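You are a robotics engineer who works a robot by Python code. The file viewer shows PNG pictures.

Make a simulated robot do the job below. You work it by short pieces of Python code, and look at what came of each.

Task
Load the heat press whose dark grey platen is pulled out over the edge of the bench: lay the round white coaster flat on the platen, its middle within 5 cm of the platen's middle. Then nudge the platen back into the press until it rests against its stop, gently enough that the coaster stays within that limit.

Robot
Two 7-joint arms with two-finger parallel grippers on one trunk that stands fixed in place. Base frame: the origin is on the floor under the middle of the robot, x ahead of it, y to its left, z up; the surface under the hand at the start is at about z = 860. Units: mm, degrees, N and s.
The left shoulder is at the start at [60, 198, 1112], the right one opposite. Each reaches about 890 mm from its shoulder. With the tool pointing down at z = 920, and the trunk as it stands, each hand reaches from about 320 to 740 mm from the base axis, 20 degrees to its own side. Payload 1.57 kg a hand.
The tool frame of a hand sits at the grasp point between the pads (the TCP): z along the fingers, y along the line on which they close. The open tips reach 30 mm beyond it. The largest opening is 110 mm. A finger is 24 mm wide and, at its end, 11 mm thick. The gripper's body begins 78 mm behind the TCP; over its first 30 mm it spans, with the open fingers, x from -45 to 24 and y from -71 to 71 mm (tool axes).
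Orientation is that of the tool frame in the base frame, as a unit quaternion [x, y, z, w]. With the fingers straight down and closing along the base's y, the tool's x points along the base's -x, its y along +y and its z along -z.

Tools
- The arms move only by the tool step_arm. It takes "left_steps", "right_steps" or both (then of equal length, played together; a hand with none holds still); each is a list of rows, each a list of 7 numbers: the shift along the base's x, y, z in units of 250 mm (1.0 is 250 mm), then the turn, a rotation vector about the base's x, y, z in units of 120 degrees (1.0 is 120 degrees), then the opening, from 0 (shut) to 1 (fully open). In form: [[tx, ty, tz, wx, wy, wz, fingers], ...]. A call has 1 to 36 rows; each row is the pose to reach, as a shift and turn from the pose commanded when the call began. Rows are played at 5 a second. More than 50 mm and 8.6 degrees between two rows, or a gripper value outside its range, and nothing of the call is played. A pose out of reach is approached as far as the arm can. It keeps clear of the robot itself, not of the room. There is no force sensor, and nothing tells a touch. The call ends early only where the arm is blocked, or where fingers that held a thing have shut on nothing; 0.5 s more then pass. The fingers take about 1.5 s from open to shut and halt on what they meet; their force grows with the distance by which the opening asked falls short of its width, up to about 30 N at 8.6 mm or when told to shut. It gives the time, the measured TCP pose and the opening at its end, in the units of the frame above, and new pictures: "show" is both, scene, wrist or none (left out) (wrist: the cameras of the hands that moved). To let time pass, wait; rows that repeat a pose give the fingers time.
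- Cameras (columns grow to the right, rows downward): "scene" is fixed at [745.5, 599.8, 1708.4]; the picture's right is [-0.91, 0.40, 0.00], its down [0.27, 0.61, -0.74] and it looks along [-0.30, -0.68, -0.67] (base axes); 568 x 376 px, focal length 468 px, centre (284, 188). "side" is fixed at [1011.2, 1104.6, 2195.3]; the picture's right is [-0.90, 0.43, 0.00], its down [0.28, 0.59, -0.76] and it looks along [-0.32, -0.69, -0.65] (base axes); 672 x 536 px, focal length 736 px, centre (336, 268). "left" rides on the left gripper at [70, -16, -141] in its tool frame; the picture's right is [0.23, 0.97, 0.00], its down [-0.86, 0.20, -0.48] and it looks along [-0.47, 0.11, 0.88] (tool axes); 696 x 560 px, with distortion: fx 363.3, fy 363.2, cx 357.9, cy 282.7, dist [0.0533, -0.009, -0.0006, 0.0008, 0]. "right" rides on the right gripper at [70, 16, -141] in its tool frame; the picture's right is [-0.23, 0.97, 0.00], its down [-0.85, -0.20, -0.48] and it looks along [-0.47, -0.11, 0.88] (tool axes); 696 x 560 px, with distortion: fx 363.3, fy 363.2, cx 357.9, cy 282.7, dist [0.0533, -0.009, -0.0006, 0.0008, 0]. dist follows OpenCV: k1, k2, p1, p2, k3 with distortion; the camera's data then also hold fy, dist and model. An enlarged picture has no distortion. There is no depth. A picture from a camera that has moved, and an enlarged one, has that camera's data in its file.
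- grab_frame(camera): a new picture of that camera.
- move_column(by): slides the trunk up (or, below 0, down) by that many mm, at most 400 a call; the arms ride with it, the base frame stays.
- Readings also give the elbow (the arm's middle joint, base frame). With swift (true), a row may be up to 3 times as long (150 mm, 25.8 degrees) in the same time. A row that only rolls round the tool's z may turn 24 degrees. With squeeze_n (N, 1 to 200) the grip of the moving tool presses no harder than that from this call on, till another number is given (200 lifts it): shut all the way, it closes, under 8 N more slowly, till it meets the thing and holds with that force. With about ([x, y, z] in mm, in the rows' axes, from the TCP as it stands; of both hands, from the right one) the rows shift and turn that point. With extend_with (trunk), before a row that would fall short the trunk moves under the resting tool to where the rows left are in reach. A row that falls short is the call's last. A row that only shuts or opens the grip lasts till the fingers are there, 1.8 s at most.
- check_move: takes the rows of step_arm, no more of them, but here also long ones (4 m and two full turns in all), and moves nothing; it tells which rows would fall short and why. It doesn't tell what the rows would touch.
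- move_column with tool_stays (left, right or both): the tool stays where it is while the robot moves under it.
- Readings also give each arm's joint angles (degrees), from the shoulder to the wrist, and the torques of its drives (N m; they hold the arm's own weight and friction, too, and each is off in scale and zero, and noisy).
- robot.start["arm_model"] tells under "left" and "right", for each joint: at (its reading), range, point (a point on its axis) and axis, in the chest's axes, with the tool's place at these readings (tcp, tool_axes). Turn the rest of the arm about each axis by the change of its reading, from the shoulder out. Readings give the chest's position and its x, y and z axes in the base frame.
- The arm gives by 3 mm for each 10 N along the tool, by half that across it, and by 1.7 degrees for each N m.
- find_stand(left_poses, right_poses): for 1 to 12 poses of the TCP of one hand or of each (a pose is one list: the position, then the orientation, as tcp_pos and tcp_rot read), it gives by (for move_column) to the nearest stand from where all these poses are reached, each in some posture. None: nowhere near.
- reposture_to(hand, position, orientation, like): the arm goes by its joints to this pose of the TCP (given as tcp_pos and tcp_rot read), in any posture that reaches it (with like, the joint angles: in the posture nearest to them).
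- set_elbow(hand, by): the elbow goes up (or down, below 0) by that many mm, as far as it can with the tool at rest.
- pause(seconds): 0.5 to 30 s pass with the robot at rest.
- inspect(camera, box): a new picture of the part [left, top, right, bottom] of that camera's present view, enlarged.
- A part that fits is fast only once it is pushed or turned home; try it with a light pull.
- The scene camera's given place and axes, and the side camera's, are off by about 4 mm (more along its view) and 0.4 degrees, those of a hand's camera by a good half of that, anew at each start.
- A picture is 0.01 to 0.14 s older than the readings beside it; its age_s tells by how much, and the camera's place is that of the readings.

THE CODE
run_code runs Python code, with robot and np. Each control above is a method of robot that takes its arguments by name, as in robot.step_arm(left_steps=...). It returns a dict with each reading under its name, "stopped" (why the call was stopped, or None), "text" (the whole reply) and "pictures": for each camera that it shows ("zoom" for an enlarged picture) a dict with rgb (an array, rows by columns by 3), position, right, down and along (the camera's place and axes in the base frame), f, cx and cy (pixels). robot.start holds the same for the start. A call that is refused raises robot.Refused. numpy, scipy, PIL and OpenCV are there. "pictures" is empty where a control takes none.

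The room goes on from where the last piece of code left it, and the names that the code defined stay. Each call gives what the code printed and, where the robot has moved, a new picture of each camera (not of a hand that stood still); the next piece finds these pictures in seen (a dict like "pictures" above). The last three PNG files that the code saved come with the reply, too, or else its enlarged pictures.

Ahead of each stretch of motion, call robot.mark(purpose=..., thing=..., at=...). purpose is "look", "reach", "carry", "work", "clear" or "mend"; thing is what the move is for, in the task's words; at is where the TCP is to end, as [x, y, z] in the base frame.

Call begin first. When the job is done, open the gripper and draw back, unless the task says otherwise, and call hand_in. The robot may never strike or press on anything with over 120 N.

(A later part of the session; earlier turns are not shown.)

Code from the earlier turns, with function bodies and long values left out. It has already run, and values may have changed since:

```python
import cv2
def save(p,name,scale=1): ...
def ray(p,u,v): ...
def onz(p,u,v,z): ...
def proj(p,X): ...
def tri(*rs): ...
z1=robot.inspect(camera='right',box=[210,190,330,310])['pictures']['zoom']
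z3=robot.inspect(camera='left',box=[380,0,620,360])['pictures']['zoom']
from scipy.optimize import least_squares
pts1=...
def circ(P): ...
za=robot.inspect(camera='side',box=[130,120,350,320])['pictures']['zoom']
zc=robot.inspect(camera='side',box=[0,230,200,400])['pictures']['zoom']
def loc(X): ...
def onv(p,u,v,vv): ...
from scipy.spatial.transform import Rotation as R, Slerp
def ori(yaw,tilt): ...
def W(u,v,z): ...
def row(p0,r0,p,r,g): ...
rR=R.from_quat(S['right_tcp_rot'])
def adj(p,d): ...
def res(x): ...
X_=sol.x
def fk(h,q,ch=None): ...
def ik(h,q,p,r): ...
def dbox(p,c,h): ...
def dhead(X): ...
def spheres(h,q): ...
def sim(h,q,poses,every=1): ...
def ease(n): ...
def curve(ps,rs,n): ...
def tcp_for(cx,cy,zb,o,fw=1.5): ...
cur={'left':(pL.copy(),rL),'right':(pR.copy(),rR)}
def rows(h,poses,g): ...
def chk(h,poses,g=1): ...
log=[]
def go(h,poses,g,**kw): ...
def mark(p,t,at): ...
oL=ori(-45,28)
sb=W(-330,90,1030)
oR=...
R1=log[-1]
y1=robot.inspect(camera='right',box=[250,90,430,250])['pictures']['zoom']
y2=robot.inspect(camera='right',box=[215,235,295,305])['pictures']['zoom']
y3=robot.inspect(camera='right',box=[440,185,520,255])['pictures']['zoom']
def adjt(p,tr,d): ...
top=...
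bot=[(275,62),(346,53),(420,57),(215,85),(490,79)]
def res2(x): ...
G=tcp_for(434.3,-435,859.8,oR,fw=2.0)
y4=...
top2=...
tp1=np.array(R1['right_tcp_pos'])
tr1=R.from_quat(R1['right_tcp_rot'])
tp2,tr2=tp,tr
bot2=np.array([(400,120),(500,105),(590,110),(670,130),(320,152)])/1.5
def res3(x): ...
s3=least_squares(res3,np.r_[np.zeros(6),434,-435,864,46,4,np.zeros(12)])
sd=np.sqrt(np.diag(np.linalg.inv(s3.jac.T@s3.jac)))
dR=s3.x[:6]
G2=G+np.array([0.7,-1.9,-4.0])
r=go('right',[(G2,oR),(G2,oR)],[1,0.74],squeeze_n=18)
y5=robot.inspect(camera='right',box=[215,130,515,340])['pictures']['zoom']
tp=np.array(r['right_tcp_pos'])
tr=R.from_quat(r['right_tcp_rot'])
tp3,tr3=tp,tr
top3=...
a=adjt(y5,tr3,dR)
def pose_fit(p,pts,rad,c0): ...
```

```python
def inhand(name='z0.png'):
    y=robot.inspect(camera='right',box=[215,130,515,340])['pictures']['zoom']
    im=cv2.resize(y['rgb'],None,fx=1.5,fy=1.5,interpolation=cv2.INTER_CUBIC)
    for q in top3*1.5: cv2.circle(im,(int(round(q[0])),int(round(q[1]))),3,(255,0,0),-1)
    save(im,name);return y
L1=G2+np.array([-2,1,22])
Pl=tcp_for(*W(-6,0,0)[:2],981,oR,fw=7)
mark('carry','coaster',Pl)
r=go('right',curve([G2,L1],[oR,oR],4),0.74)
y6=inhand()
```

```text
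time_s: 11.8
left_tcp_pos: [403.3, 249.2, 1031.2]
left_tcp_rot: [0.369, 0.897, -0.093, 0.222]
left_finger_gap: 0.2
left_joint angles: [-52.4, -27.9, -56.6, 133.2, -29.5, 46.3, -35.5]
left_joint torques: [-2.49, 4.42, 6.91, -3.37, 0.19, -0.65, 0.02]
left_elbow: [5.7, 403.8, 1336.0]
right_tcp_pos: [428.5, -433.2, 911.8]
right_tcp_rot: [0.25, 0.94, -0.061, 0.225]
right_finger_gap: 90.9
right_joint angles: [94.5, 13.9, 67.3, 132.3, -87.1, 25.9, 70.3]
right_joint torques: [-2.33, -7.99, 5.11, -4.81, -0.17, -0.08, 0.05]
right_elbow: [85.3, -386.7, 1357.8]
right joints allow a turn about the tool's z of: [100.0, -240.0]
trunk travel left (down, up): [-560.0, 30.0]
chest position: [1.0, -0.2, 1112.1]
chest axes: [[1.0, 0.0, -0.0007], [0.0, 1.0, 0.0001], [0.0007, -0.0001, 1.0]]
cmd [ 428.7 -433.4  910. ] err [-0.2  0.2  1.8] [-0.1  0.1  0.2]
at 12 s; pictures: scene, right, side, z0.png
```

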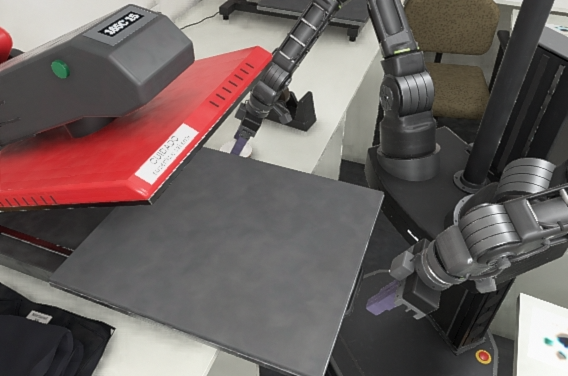

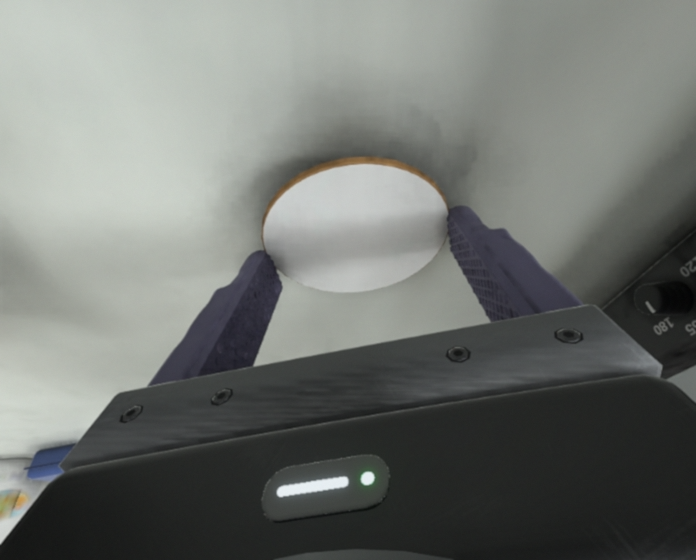

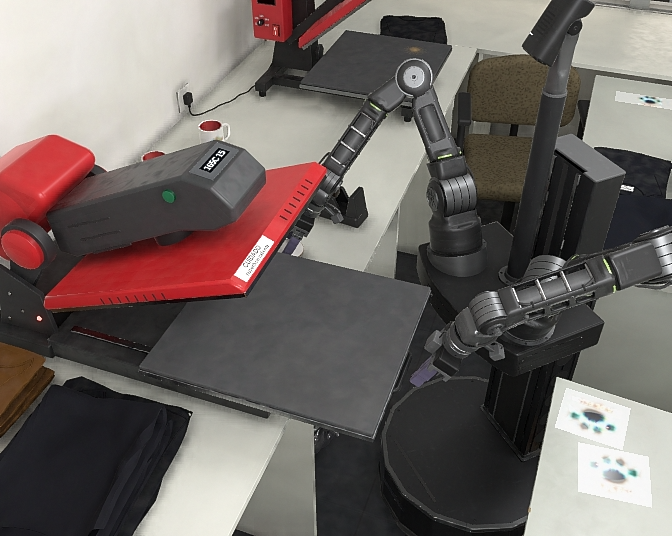

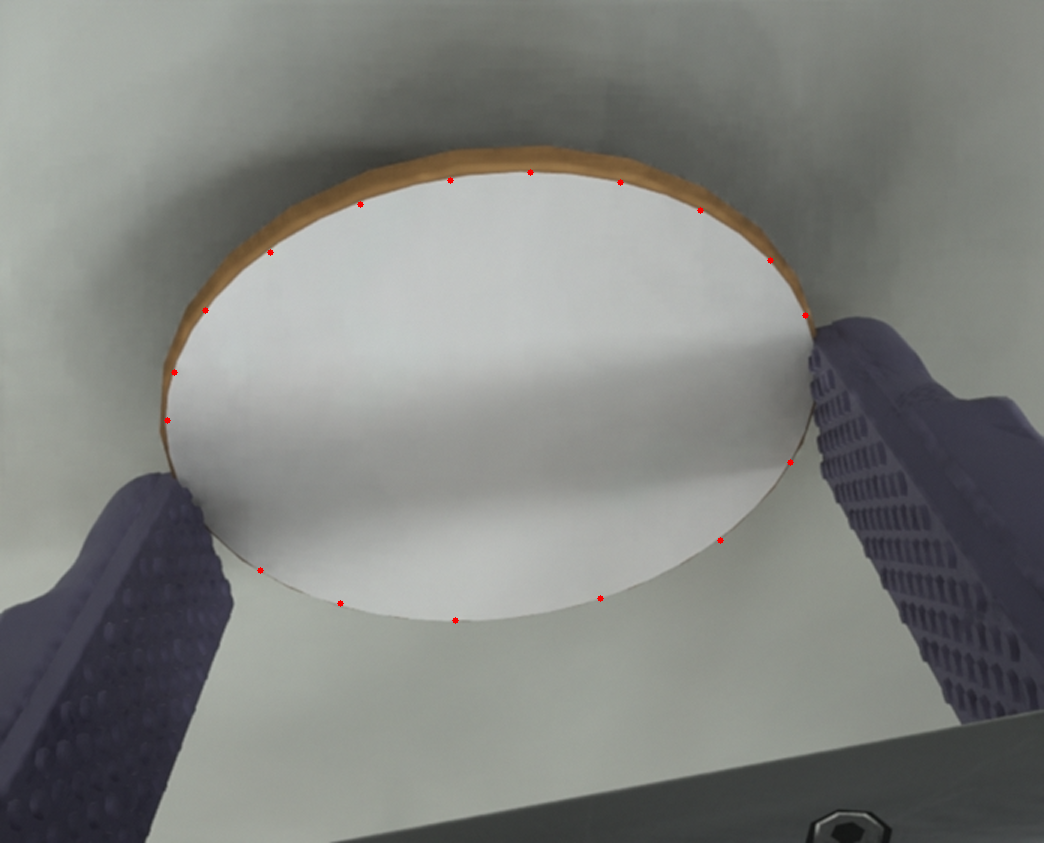

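```python
M1=np.array([400,-185,1042.])
carry1=curve([L1,[408,-412,985],[380,-350,1036],[376,-262,1043],M1],[oR]*5,16)
q=sim('right',log[-1]['right_joint angles'],carry1,2)
Hv=Pl+np.array([-5,0,20])
carry2=curve([M1,[470,-98,1041],Hv],[oR]*3,10)
q=sim('right',q,carry2,2)
print(chk('right',carry1+carry2+[(Pl,oR)],.74))
# clearance of the forearm for any swivel of the elbow
sh=np.array([60,-198,1112.])
for p,_ in carry1[5::3]+[carry1[-1]]+carry2[3::3]+[(Pl,oR)]:
    w=p+oR.apply([0,0,-243]);d=w-sh;L=np.linalg.norm(d);d/=L;a=(310**2-337**2+L*L)/(2*L);h=np.sqrt(310**2-a*a)
    up=np.array([0,0,1.])-d[2]*d;up/=np.linalg.norm(up);rt=np.cross(d,up);out=[]
    for s in(-20,0,20,40,60):
        e=sh+a*d+h*(up*np.cos(np.radians(s))+rt*np.sin(np.radians(s)))
        out.append(round(min(dhead(e+(w-e)*t) for t in np.linspace(0,1,12))-50))
    print(p,out)
x1=robot.inspect(camera='left',box=[380,220,600,390])['pictures']['zoom'];save(x1,'z0.png')
x2=robot.inspect(camera='left',box=[120,140,360,290])['pictures']['zoom'];save(x2,'z1.png')
```

```text
0 [ 428.  -433.3  913.5] [ 94.  14.  67. 132. -87.  26.  71.] elb [  86. -383. 1360.] head 148 fore
2 [ 422.1 -429.4  939.4] [104.   3.  75. 133. -67.  19.  56.] elb [  88. -333. 1390.] head 140 fore
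4 [ 409.8 -414.4  980.3] [ 80. -12.  50. 135. -24.  17.  20.] elb [  79. -258. 1416.] head 129 body
6 [ 387.4 -376.5 1024.1] [ 63. -25.  38. 139. -10.  25.  11.] elb [  33. -203. 1421.] head 103 body
8 [ 377.6 -317.7 1040.2] [ 57. -33.  43. 143.  -6.  30.  17.] elb [   2. -163. 1415.] head 86 wrist
10 [ 376.2 -255.9 1043. ] [ 55. -38.  54. 145.  -2.  33.  26.] elb [ -16. -136. 1406.] head 66 wrist
12 [ 387.7 -211.6 1042.7] [ 58. -39.  65. 142.   1.  34.  33.] elb [ -10. -121. 1404.] head 60 wrist
14 [ 398.5 -188.  1042.1] [ 61. -40.  72. 140.   2.  35.  37.] elb [  -0. -113. 1404.] head 61 wrist
15 [ 400. -185. 1042.] [ 62. -40.  73. 139.   2.  35.  37.] elb [   1. -111. 1404.] head 61 wrist
0 [ 402.8 -180.3 1042. ] [ 63. -40.  74. 139.   2.  35.  38.] elb [   4. -109. 1404.] head 62 wrist
2 [ 425.2 -147.  1041.8] [ 70. -41.  84. 133.   4.  37.  42.] elb [  25.  -94. 1402.] head 69 wrist
4 [ 467.2 -100.6 1041.1] [ 82. -44.  98. 122.   7.  39.  45.] elb [  64.  -66. 1393.] head 72 wrist
6 [ 516.7  -62.8 1037.6] [ 93. -49. 108. 109.  10.  43.  46.] elb [ 108.  -40. 1375.] head 67 wrist
8 [ 551.5  -43.4 1033.7] [101. -53. 112. 100.  12.  45.  46.] elb [ 139.  -27. 1358.] head 58 wrist
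9 [ 556.4  -41.1 1033.2] [101. -54. 113.  99.  12.  45.  46.] elb [ 144.  -26. 1356.] head 57 wrist
every row is in reach
[ 400.  -400.2 1002.2] [116, 123, 123, 123, 123]
[ 377.6 -317.7 1040.2] [85, 85, 85, 85, 85]
[ 380.7 -231.4 1042.9] [69, 69, 69, 69, 69]
[ 398.5 -188.  1042.1] [69, 69, 69, 69, 69]
[ 400. -185. 1042.] [70, 70, 70, 70, 69]
[ 444.3 -123.8 1041.5] [80, 80, 80, 69, 48]
[ 516.7  -62.8 1037.6] [72, 72, 72, 52, 12]
[ 556.4  -41.1 1033.2] [60, 60, 60, 41, -2]
[ 561.4  -41.1 1013.2] [59, 59, 58, 33, -8]
at 12 s; pictures: scene, side, z0.png, z1.png
```

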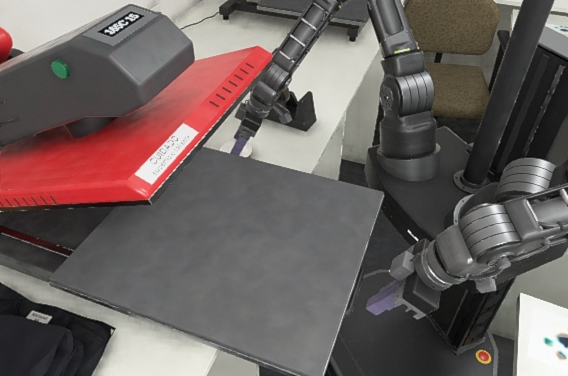

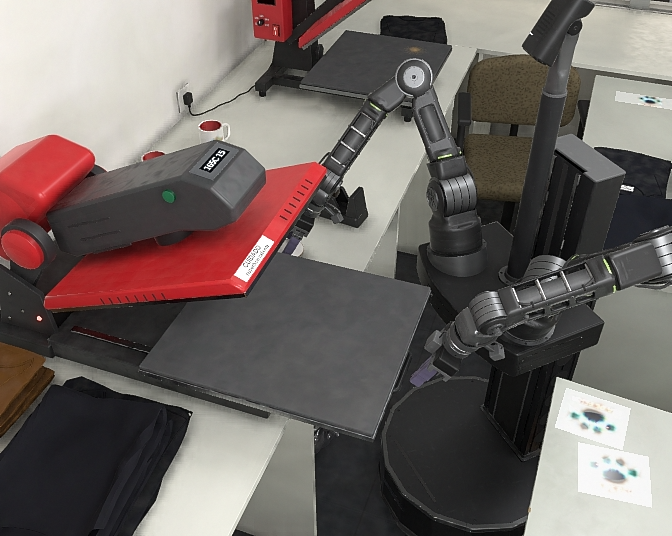

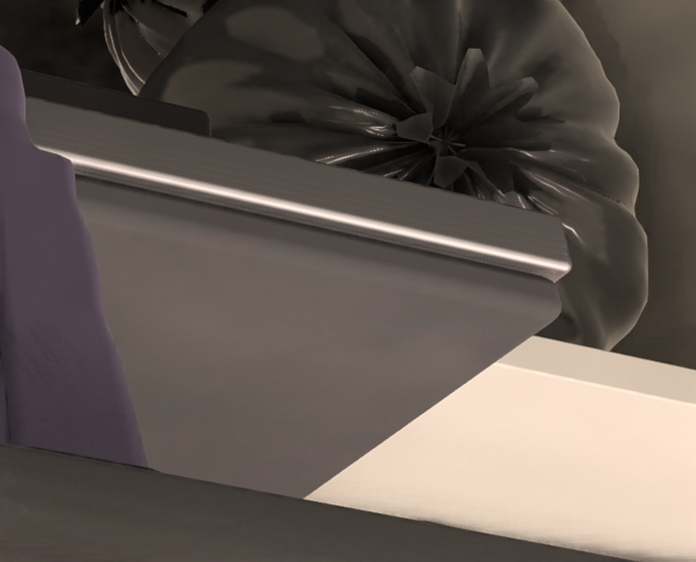

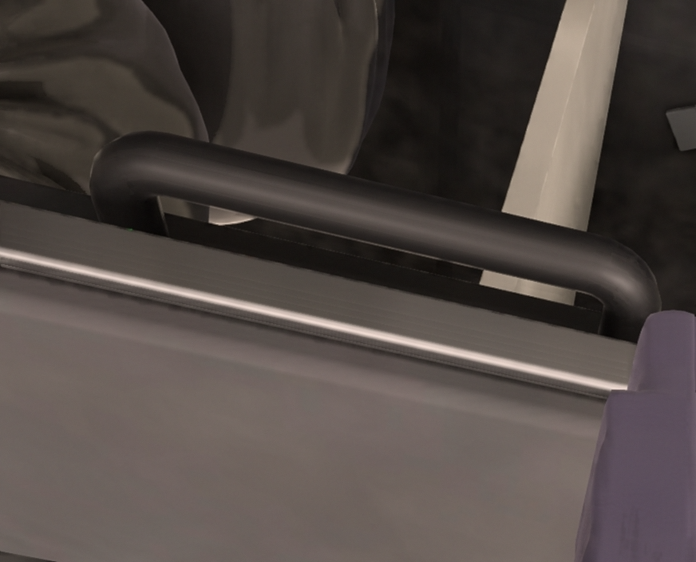

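```python
for nm,uv in(('plate top',(570,268)),('plate bot',(562,213)),('pad top',(559,316))):
    X,e=tri(ray(x1,*uv),ray(z3,472,516));print(nm,loc(X),e)
def clear(h,r):
    sp,P=spheres(h,r[h+'_joint angles']);return min((round(dhead(c)-rad),n) for n,c,rad in sp)
mark('carry','coaster',Pl)
r=go('right',carry1,0.74)
q=r['right_joint angles'];ds=[]
for p,o in carry2+[(Pl,oR)]:
    q=ik('right',q,p,o);ds.append(min(dhead(c)-rad for n,c,rad in spheres('right',q)[0]))
print(clear('right',r),np.array(ds))
if r['stopped'] is None and min(ds)>42 and r['right_elbow'][1]>-260 and r['right_finger_gap']>88:
    r=go('right',carry2,0.74);print(clear('right',r))
y7=inhand()
```

```text
plate top [-269.7  242.   976.6] [2.5, 2.5]
plate bot [-271.1  245.4  966.2] [7.3, 7.3]
pad top [-268.2  235.8  986.9] [0.3, 0.3]
time_s: 15.4
left_tcp_pos: [402.8, 249.7, 1030.8]
left_tcp_rot: [0.369, 0.897, -0.095, 0.223]
left_finger_gap: 0.2
left_joint angles: [-52.4, -27.9, -56.7, 133.3, -29.5, 46.2, -35.5]
left_joint torques: [-3.0, 4.74, 6.56, -3.39, 0.21, -0.65, -0.01]
left_elbow: [5.7, 403.8, 1336.0]
right_tcp_pos: [399.9, -184.7, 1044.1]
right_tcp_rot: [0.251, 0.939, -0.059, 0.226]
right_finger_gap: 90.9
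right_joint angles: [61.3, -40.0, 72.0, 139.2, 2.6, 35.5, 36.5]
right_joint torques: [-1.58, 1.7, -2.29, -6.94, -0.19, -0.51, 0.03]
right_elbow: [-1.4, -109.8, 1403.2]
right joints allow a turn about the tool's z of: [10.0, -250.0]
trunk travel left (down, up): [-560.0, 30.0]
chest position: [0.1, 1.0, 1110.7]
chest axes: [[1.0, 0.0, -0.0005], [0.0, 1.0, -0.0009], [0.0005, 0.0009, 1.0]]
cmd [ 400. -185. 1042.] err [-0.1  0.3  2.1] [ 0.1 -0.1  0.1]
(61, 'wrist') [62.2 65.1 68.7 71.4 71.9 70.  66.8 62.  58.  56.6 61.3]
time_s: 18.5
left_tcp_pos: [403.3, 249.8, 1030.6]
left_tcp_rot: [0.369, 0.897, -0.094, 0.222]
left_finger_gap: 0.2
left_joint angles: [-52.4, -27.9, -56.6, 133.3, -29.5, 46.2, -35.5]
left_joint torques: [-2.42, 4.55, 7.05, -3.34, 0.17, -0.63, 0.06]
left_elbow: [5.7, 403.8, 1336.0]
right_tcp_pos: [556.6, -39.4, 1035.4]
right_tcp_rot: [0.251, 0.939, -0.059, 0.226]
right_finger_gap: 90.9
right_joint angles: [100.7, -54.4, 111.4, 98.9, 13.2, 45.7, 44.4]
right_joint torques: [-3.85, 11.45, -4.87, -6.44, -0.27, -0.31, 0.03]
right_elbow: [142.7, -24.3, 1352.3]
right joints allow a turn about the tool's z of: [150.0, -240.0]
trunk travel left (down, up): [-560.0, 30.0]
chest position: [1.3, 1.1, 1111.7]
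chest axes: [[1.0, 0.0, -0.001], [0.0, 1.0, -0.0013], [0.001, 0.0013, 1.0]]
cmd [ 556.4  -41.1 1033.2] err [0.2 1.7 2.2] [ 0.1 -0.1  0.1]
(56, 'wrist')
at 18 s; pictures: scene, right, side, z0.png
```

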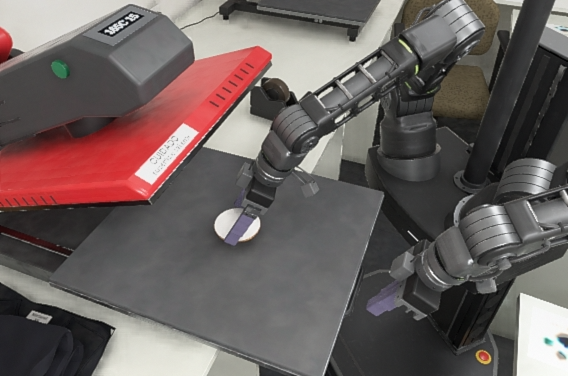

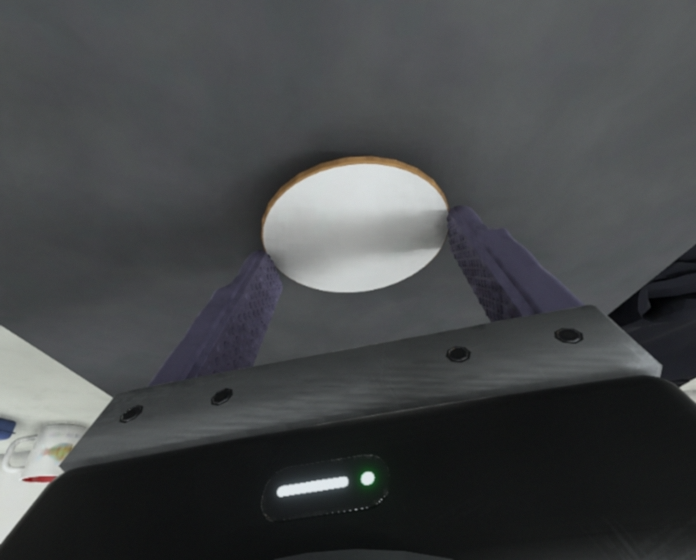

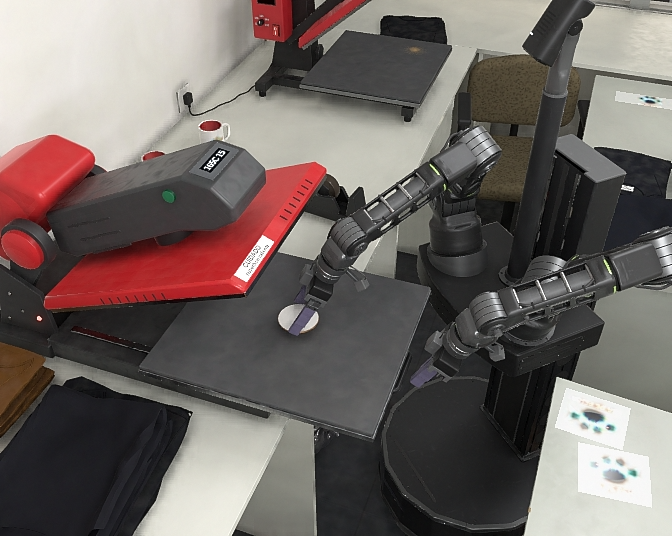

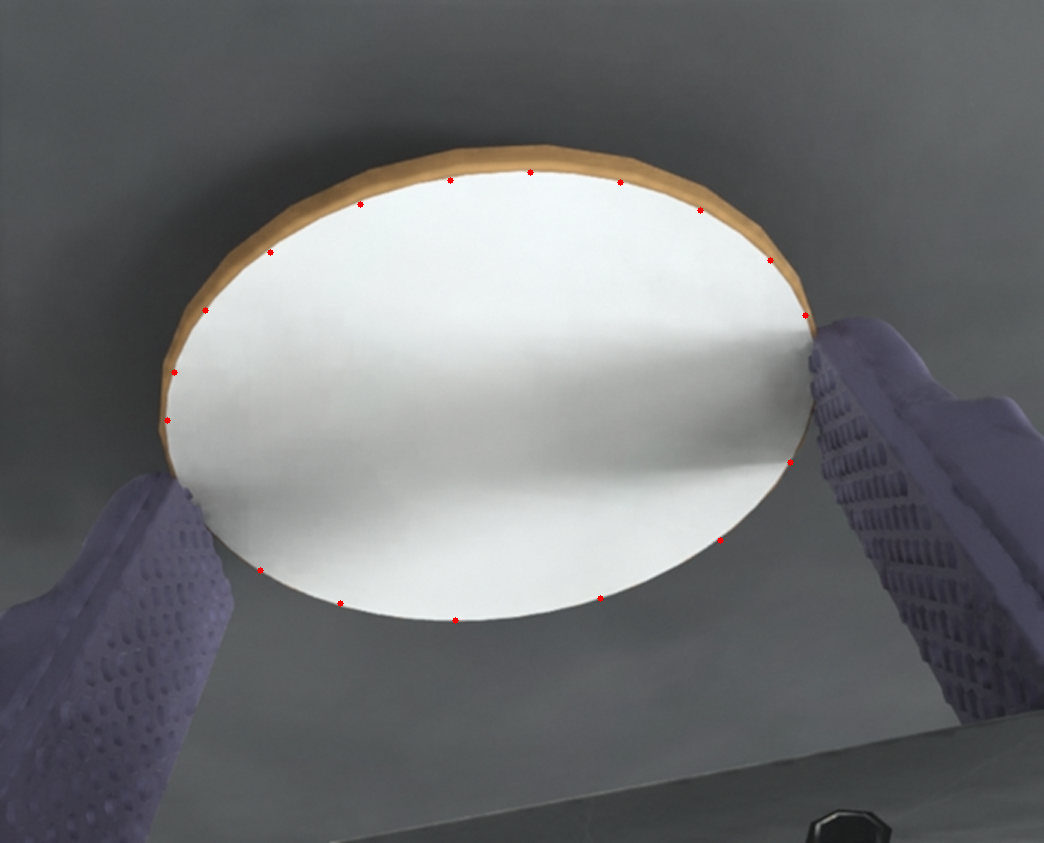

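```python
R4=log[-1];P4=dict(seen)
w1=robot.inspect(camera='scene',box=[200,195,275,255])['pictures']['zoom'];save(w1,'z0.png')
w2=robot.inspect(camera='side',box=[265,290,335,345])['pictures']['zoom'];save(w2,'z1.png')
w3=robot.inspect(camera='left',box=[325,210,405,275])['pictures']['zoom'];save(w3,'z2.png')
tl=np.array(R4['left_tcp_pos']);trl=R.from_quat(R4['left_tcp_rot'])
print(proj(w3,[tl+trl.apply([12,y,30]) for y in(-11,0,11)]))
tr4=R.from_quat(R4['right_tcp_rot']);a=adjt(P4['right'],tr4,dR)
for z in(978,982,986):print(z,loc(onz(a,0,325,z)),loc(onz(a,110,395,z)),loc(onz(a,612,315,z)),loc(onz(a,695,247,z)),'left',loc(onz(x1,500,362,z)),loc(onz(x1,304,498,z)))
```

```text
[[149.9  92. ]
 [339.2 134.2]
 [526.1 175.8]]
978 [  95.7 -245.4  978. ] [ 244.6 -244.   978. ] [140.7 247.9 978. ] [ 43.8 245.6 978. ] left [-231.3  248.1  978. ] [-130.   247.4  978. ]
982 [  89.2 -239.5  982. ] [ 234.2 -238.2  982. ] [133.1 240.7 982. ] [ 38.8 238.4 982. ] left [-237.6  243.3  982. ] [-139.1  242.6  982. ]
986 [  82.8 -233.7  986. ] [ 223.9 -232.4  986. ] [125.4 233.5 986. ] [ 33.7 231.3 986. ] left [-243.9  238.4  986. ] [-148.1  237.8  986. ]
at 18 s; pictures: z0.png, z1.png, z2.png
```

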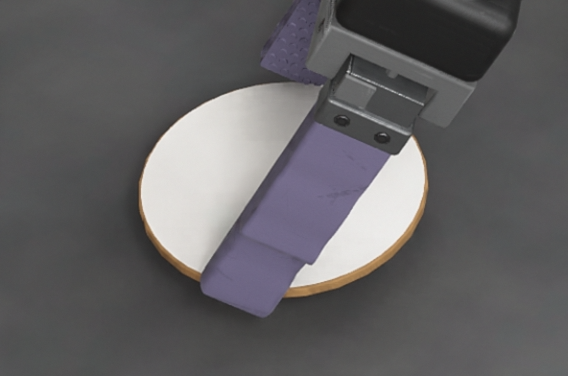

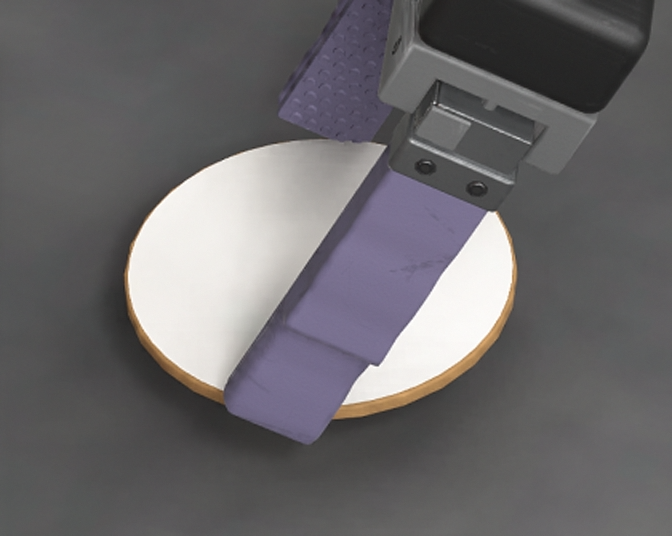

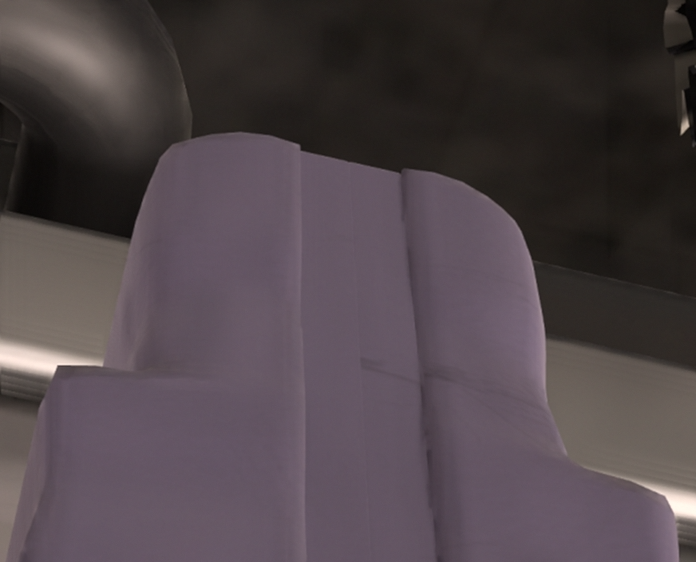

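```python
Pl=tcp_for(*W(-3,0,0)[:2],980,oR,fw=7)
mark('carry','coaster',Pl)
r=go('right',curve([Hv,Pl],[oR,oR],6),0.74)
y8=inhand()
```

```text
time_s: 19.9
left_tcp_pos: [402.9, 249.8, 1030.8]
left_tcp_rot: [0.37, 0.897, -0.094, 0.223]
left_finger_gap: 0.2
left_joint angles: [-52.4, -27.9, -56.7, 133.3, -29.5, 46.2, -35.5]
left_joint torques: [-2.88, 5.11, 6.67, -3.24, 0.2, -0.71, 0.01]
left_elbow: [5.7, 403.8, 1336.0]
right_tcp_pos: [561.8, -43.1, 1017.3]
right_tcp_rot: [0.25, 0.939, -0.06, 0.227]
right_finger_gap: 90.9
right_joint angles: [102.9, -56.0, 113.0, 98.9, 14.3, 43.3, 43.9]
right_joint torques: [-2.35, 9.33, -2.53, -4.59, 0.3, -0.22, 0.07]
right_elbow: [152.4, -19.6, 1350.6]
right joints allow a turn about the tool's z of: [150.0, -240.0]
trunk travel left (down, up): [-560.0, 30.0]
chest position: [1.3, 1.1, 1111.3]
chest axes: [[1.0, 0.0, -0.0005], [0.0, 1.0, -0.0013], [0.0005, 0.0013, 1.0]]
cmd [ 563.5  -43.2 1012.2] err [-1.7  0.1  5.1] [-0.  -0.2  0.2]
at 20 s; pictures: scene, right, side, z0.png
```

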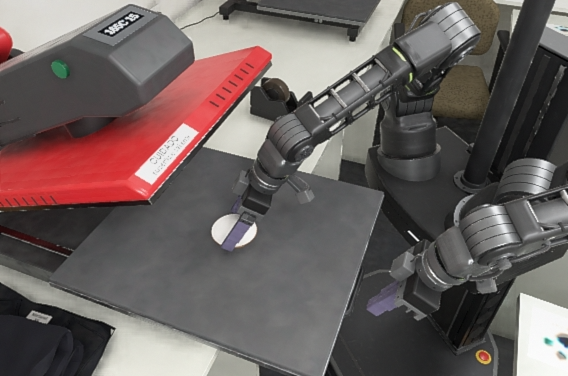

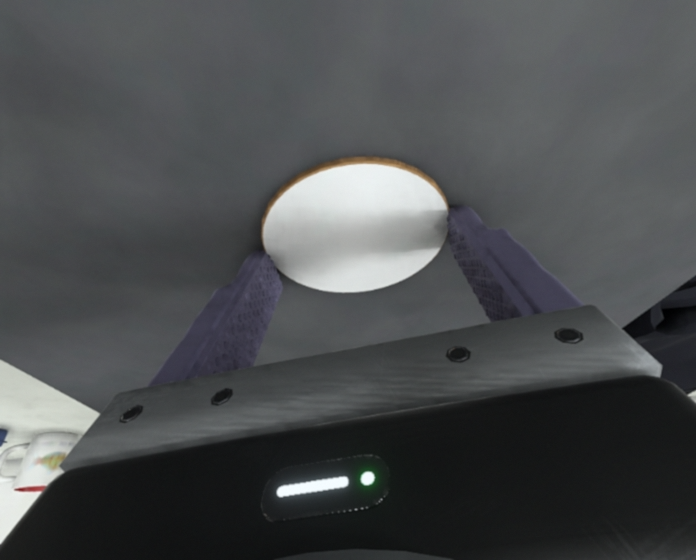

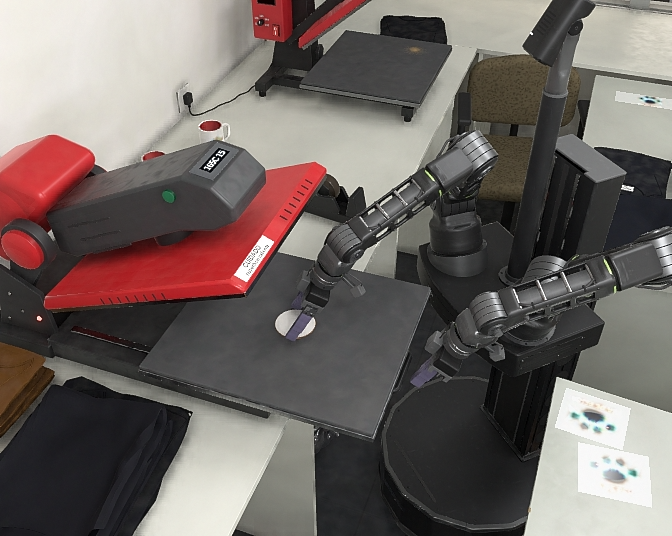

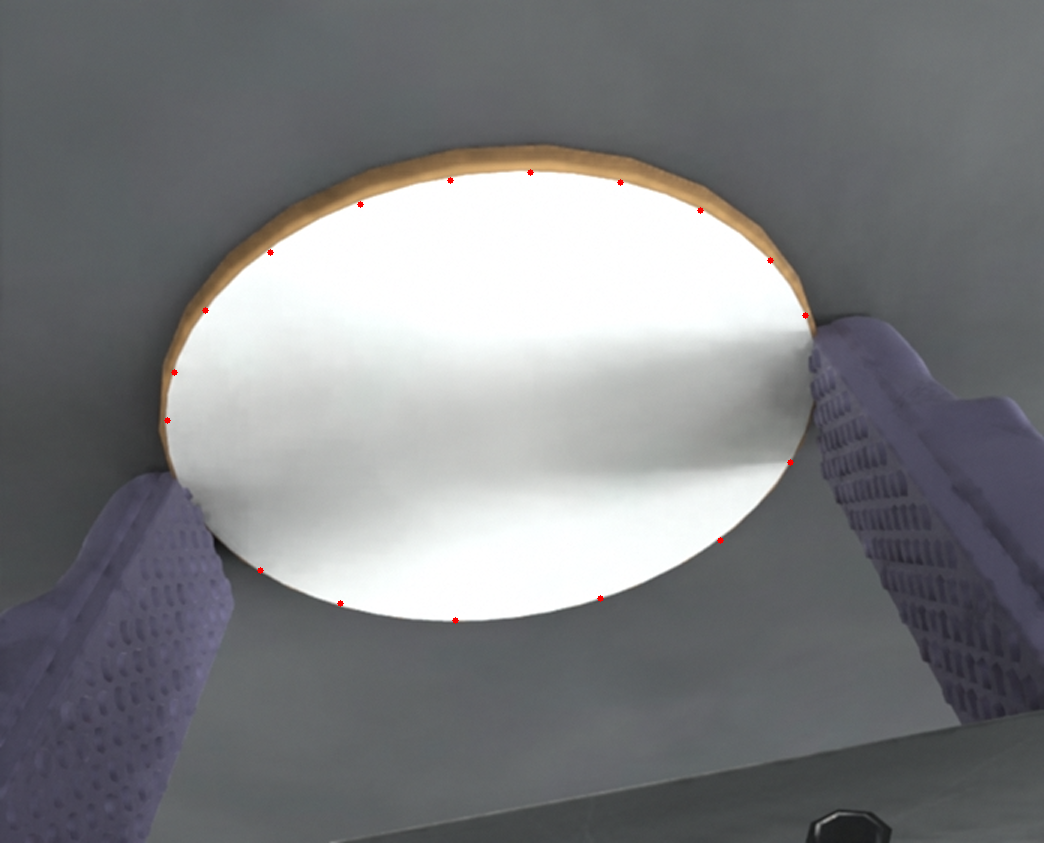

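```python
Pk=np.array([345,-300,1060.]);oK=ori(-30,19)
back=[(Pl+[0,0,2.5],oR)]+curve([Pl+[0,0,2.5],Pl+[-18,4,30],[465,-95,1052],[392,-180,1054],Pk],[oR,oR,oR,oR,oK],15)
sim('right',log[-1]['right_joint angles'],back,2)
t=chk('right',back,1);print(t)
if 'every row' in t:
    mark('clear','coaster',Pk)
    r=go('right',[(Pl,oR)],1)
    if r['right_finger_gap']>105: r=go('right',back[1:],1)
    v1=robot.inspect(camera='side',box=[120,230,450,450])['pictures']['zoom'];save(v1,'z0.png',1.5)
```

```text
0 [ 563.5  -43.2 1014.7] [103. -56. 113.  99.  15.  43.  44.] elb [ 153.  -18. 1347.] head 58 fore
2 [ 555.4  -40.  1031.4] [101. -55. 112.  99.  14.  45.  44.] elb [ 142.  -21. 1353.] head 59 wrist
4 [ 524.3  -46.8 1046.9] [ 94. -52. 108. 105.  12.  46.  45.] elb [ 111.  -31. 1368.] head 67 wrist
6 [ 467.1  -93.2 1051.9] [ 80. -45.  97. 120.   8.  42.  44.] elb [  59.  -63. 1391.] head 71 wrist
8 [ 413.  -149.1 1053.3] [ 64. -41.  80. 134.   3.  39.  42.] elb [   7.  -99. 1401.] head 70 wrist
10 [ 375.8 -210.9 1055.2] [ 53. -39.  60. 141.  -0.  40.  33.] elb [ -23. -132. 1404.] head 57 wrist
12 [ 354.3 -264.5 1057.9] [ 50. -37.  45. 142.  -3.  43.  22.] elb [ -29. -153. 1406.] head 68 wrist
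14 [ 345.9 -295.9 1059.7] [ 50. -36.  38. 141.  -4.  44.  16.] elb [ -25. -164. 1409.] head 75 body
15 [ 345. -300. 1060.] [ 50. -36.  37. 140.  -4.  45.  16.] elb [ -24. -165. 1409.] head 76 body
every row is in reach
time_s: 20.7
left_tcp_pos: [402.8, 249.7, 1030.7]
left_tcp_rot: [0.37, 0.897, -0.094, 0.223]
left_finger_gap: 0.2
left_joint angles: [-52.4, -27.8, -56.6, 133.3, -29.5, 46.2, -35.5]
left_joint torques: [-2.45, 4.65, 6.81, -3.4, 0.18, -0.58, 0.0]
left_elbow: [5.7, 403.8, 1336.0]
right_tcp_pos: [563.7, -42.6, 1017.2]
right_tcp_rot: [0.25, 0.939, -0.06, 0.227]
right_finger_gap: 109.5
right_joint angles: [102.9, -56.0, 113.0, 98.8, 14.3, 43.3, 43.9]
right_joint torques: [-2.19, 10.16, -3.67, -3.6, -0.04, -0.15, 0.07]
right_elbow: [151.4, -18.7, 1349.0]
right joints allow a turn about the tool's z of: [150.0, -240.0]
trunk travel left (down, up): [-560.0, 30.0]
chest position: [1.2, 1.3, 1111.1]
chest axes: [[1.0, 0.0001, -0.0005], [-0.0001, 1.0, -0.0014], [0.0005, 0.0014, 1.0]]
cmd [ 563.5  -43.2 1012.2] err [0.2 0.6 5. ] [-0.  -0.2  0.2]
time_s: 24.9
left_tcp_pos: [401.9, 249.5, 1030.5]
left_tcp_rot: [0.369, 0.898, -0.093, 0.222]
left_finger_gap: 0.2
left_joint angles: [-52.5, -27.8, -56.7, 133.2, -29.4, 46.3, -35.5]
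left_joint torques: [-2.57, 4.41, 6.99, -3.34, 0.2, -0.62, 0.04]
left_elbow: [10.3, 407.1, 1334.2]
right_tcp_pos: [344.8, -299.2, 1060.9]
right_tcp_rot: [0.256, 0.952, -0.046, 0.161]
right_finger_gap: 109.9
right_joint angles: [48.5, -35.6, 36.3, 140.2, -5.0, 45.3, 16.7]
right_joint torques: [-0.32, -1.8, 0.58, -7.6, -0.04, -0.36, 0.11]
right_elbow: [-27.2, -167.1, 1406.8]
right joints allow a turn about the tool's z of: [70.0, -220.0]
trunk travel left (down, up): [-560.0, 30.0]
chest position: [0.4, 1.3, 1111.8]
chest axes: [[1.0, 0.0, -0.0004], [0.0, 1.0, -0.0005], [0.0004, 0.0005, 1.0]]
cmd [ 345. -300. 1060.] err [-0.2  0.8  0.9] [-0.4 -0.1 -0.2]
at 25 s; pictures: scene, right, side, z0.png
```

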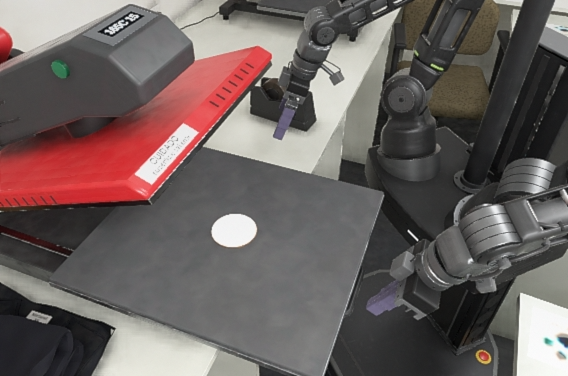

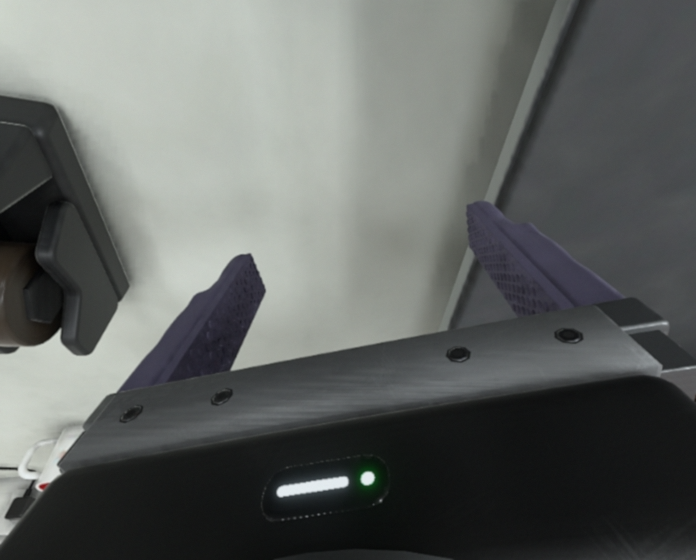

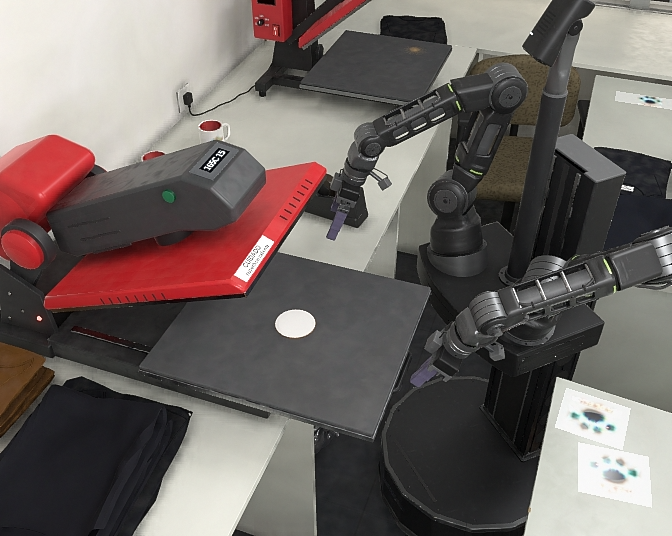

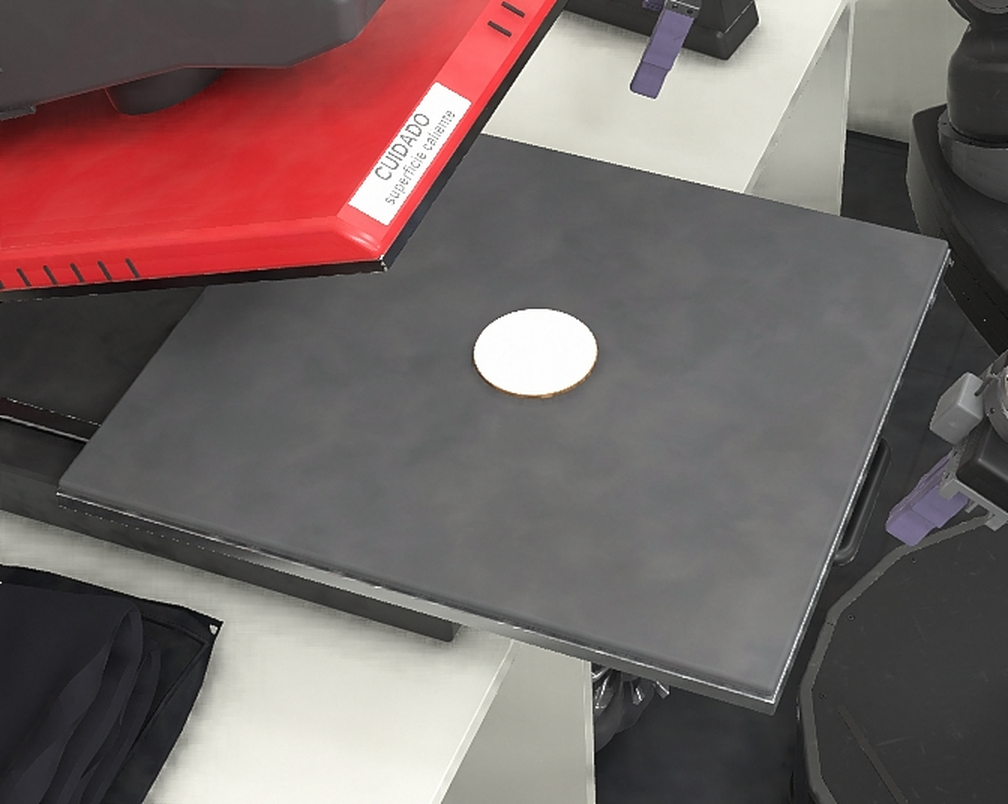

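```python
dSI=X_[6:12];dSC=X_[0:6];ZP=984
def platen_meas(p,FLp,FRp,BLp,co=None,s=1.5):
    a=adj(p,dSI);out={}
    for k,q in(('FL',FLp),('FR',FRp),('BL',BLp)):
        if q is not None: out[k]=loc(onz(a,q[0]/s,q[1]/s,ZP-1))
    if co is not None: out['co']=loc(onz(a,co[0]/s,co[1]/s,ZP+4.5))
    return out
print(platen_meas(v1,(772,697),(947,240),(61,484),(535.5,351)))
a=adj(zc,dSI)
for vv in(120,150,180):
    h=loc(onv(a,100/1.5,95/1.5,vv));f=loc(onv(adj(za,dSI),529/1.5,711/1.5,217));b=loc(onv(a,247/1.5,391/1.5,217))
    ang=np.arctan2(f[2]-b[2],b[0]-f[0])
    rot=lambda p:(h[0]+(p[0]-h[0])*np.cos(ang)-(p[2]-h[2])*np.sin(ang),h[2]+(p[0]-h[0])*np.sin(ang)+(p[2]-h[2])*np.cos(ang))
    print(vv,h,f,b,np.degrees(ang),np.array(rot(f)),np.array(rot(b)))
b0=loc(onz(a,258/1.5,597/1.5,860));print('base bottom',b0,'top',loc(onv(a,228/1.5,520/1.5,b0[1])),'front',loc(onz(adj(v1,dSI),453/1.5,641/1.5,860)))
for z in(930,945):print('upright',loc(onz(a,274/1.5,478/1.5,z)),'rail',loc(onz(a,336/1.5,474/1.5,z+8)))
for z in(940,950):print('handle',loc(onz(x2,92,185,z)),loc(onz(x2,660,295,z)),loc(onz(x2,380,215,z)))
ZT=993.
app=curve([sb,W(-322,90,1003),W(-305,90,ZT)],[oL]*3,5)
push=[(W(u,90,ZT),oL) for u in np.linspace(-300,10,16)]
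sim('left',log[-1]['left_joint angles'],app+push,3);print(chk('left',app+push,0))
```

```text
{'FL': array([-271.5,  240.2,  983. ]), 'FR': array([-268.1, -238.7,  983. ]), 'BL': array([267.9, 235.5, 983. ]), 'co': array([ -4.8,  -1.8, 988.5])}
120 [ 624.9  120.  1128.3] [  -5.   217.  1260.6] [ 488.6  217.  1059.7] 22.150113916297546 [  -8.4 1013.4] [ 524.6 1013.4]
150 [ 590.9  150.  1160.3] [  -5.   217.  1260.6] [ 488.6  217.  1059.7] 22.150113916297546 [   1.1 1028.6] [ 534.1 1028.6]
180 [ 556.9  180.  1192.3] [  -5.   217.  1260.6] [ 488.6  217.  1059.7] 22.150113916297546 [  10.7 1043.7] [ 543.7 1043.7]
base bottom [563.2 186.6 860. ] top [564.8 186.6 916.7] front [ -9.3 182.8 860. ]
upright [550.  163.2 930. ] rail [515.3 156.2 938. ]
upright [537.4 174.6 945. ] rail [503.1 167.7 953. ]
handle [-258.8  -51.2  940. ] [-265.4   85.3  940. ] [-270.6   17.1  940. ]
handle [-269.7  -44.4  950. ] [-276.    84.6  950. ] [-280.9   20.1  950. ]
0 [ 405.2  246.8 1024.6] [-54. -27. -59. 134. -29.  44. -36.] elb [  12.  405. 1339.] head 331 box
3 [419.2 232.8 994.7] [-62. -20. -69. 134. -27.  36. -38.] elb [  45.  393. 1353.] head 323 box
6 [440.8 211.1 993. ] [-74. -14. -79. 132. -21.  33. -39.] elb [  75.  374. 1368.] head 296 box
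9 [484.5 167.2 993. ] [-114.  -16. -111.  125.  -27.   32.  -28.] elb [ 130.  368. 1362.] head 242 box
12 [528.3 123.3 993. ] [-136.  -24. -124.  117.  -39.   35.  -13.] elb [ 185.  367. 1340.] head 192 box
15 [572.1  79.3 993. ] [-150.  -33. -131.  106.  -46.   39.   -5.] elb [ 236.  350. 1318.] head 147 wrist
18 [615.8  35.4 993. ] [-160.  -42. -135.   94.  -50.   43.   -2.] elb [ 281.  320. 1293.] head 90 fore
20 [645.    6.1 993. ] [-166.  -48. -137.   84.  -51.   47.   -2.] elb [ 307.  294. 1274.] head 53 fore
every row is in reach
at 25 s; pictures: scene, side
```

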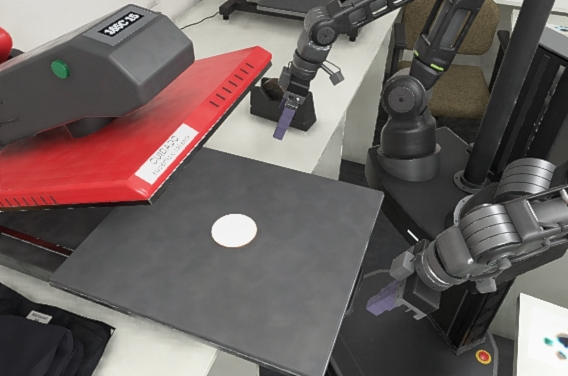

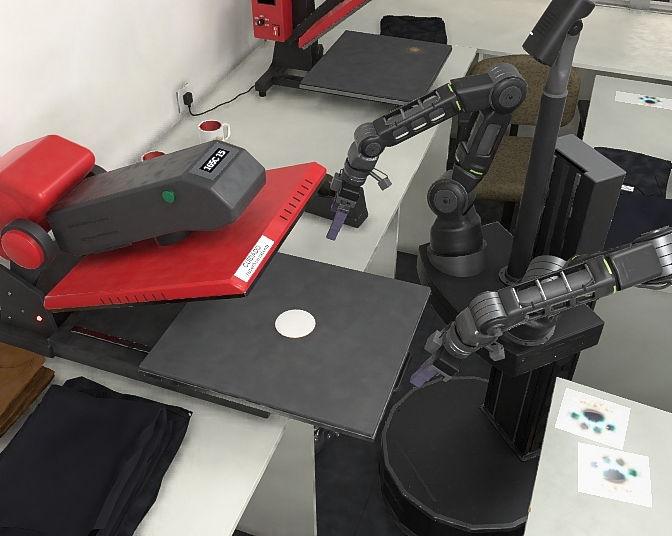

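```python
VP=98
app=[(W(-329,91,1025),oL),(W(-326,94,1013),oL),(W(-320,97,1001),oL),(W(-312,VP,994),oL),(W(-305,VP,ZT),oL)]
st=[5,5,5,6,8,11,14,16,17,17,17,17,17,17,16,15,13,10,8,5,3]
us=-305+np.cumsum(st);print(us)
ps=app+[(W(u,VP,ZT),oL) for u in us]
t=chk('left',ps+[(W(u,VP,ZT),oL) for u in(-40,-20,0)],0);print(t)
def lrep(r):
    tp=np.array(r['left_tcp_pos']);tr=R.from_quat(r['left_tcp_rot'])
    print('tcp',loc(tp),'cmd',loc(cur['left'][0]),'tip',loc(tp+tr.apply([-12,0,30])),clear('left',r))
if 'every row' in t:
    mark('reach','platen',W(-305,VP,ZT))
    mark('work','platen',W(us[-1],VP,ZT))
    r=go('left',ps,0);lrep(r)
    v2=robot.inspect(camera='side',box=[20,220,350,440])['pictures']['zoom'];save(v2,'z0.png',1.5)
```

```text
[-300 -295 -290 -284 -276 -265 -251 -235 -218 -201 -184 -167 -150 -133
 -117 -102  -89  -79  -71  -66  -63]
every row is in reach
time_s: 31.1
left_tcp_pos: [589.7, 76.1, 992.7]
left_tcp_rot: [0.372, 0.899, -0.09, 0.213]
left_finger_gap: 0.2
left_joint angles: [-36.5, 32.1, -33.8, 100.4, 24.0, 35.8, -56.2]
left_joint torques: [-17.82, -13.58, 9.97, -9.35, 1.97, -4.72, 0.08]
left_elbow: [222.2, 191.6, 1375.3]
right_tcp_pos: [343.1, -298.1, 1063.4]
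right_tcp_rot: [0.257, 0.952, -0.045, 0.162]
right_finger_gap: 109.9
right_joint angles: [48.6, -35.6, 36.3, 140.2, -5.1, 45.2, 16.7]
right_joint torques: [-0.18, -1.71, 0.31, -7.58, -0.08, -0.39, 0.08]
right_elbow: [-27.2, -167.1, 1406.8]
left joints allow a turn about the tool's z of: [180.0, -250.0]
trunk travel left (down, up): [-560.0, 30.0]
chest position: [-3.2, 1.5, 1112.3]
chest axes: [[1.0, 0.0009, 0.0013], [-0.0009, 1.0, -0.0017], [-0.0013, 0.0017, 1.0]]
cmd [599.1  63.5 993. ] err [-9.4 12.6 -0.3] [ 0.8  1.  -0. ]
tcp [-78.6 100.2 992.7] cmd [-63.  98. 993.] tip [-54.4 100.2 971.3] (126, 'fore')
at 31 s; pictures: scene, left, side, z0.png
```

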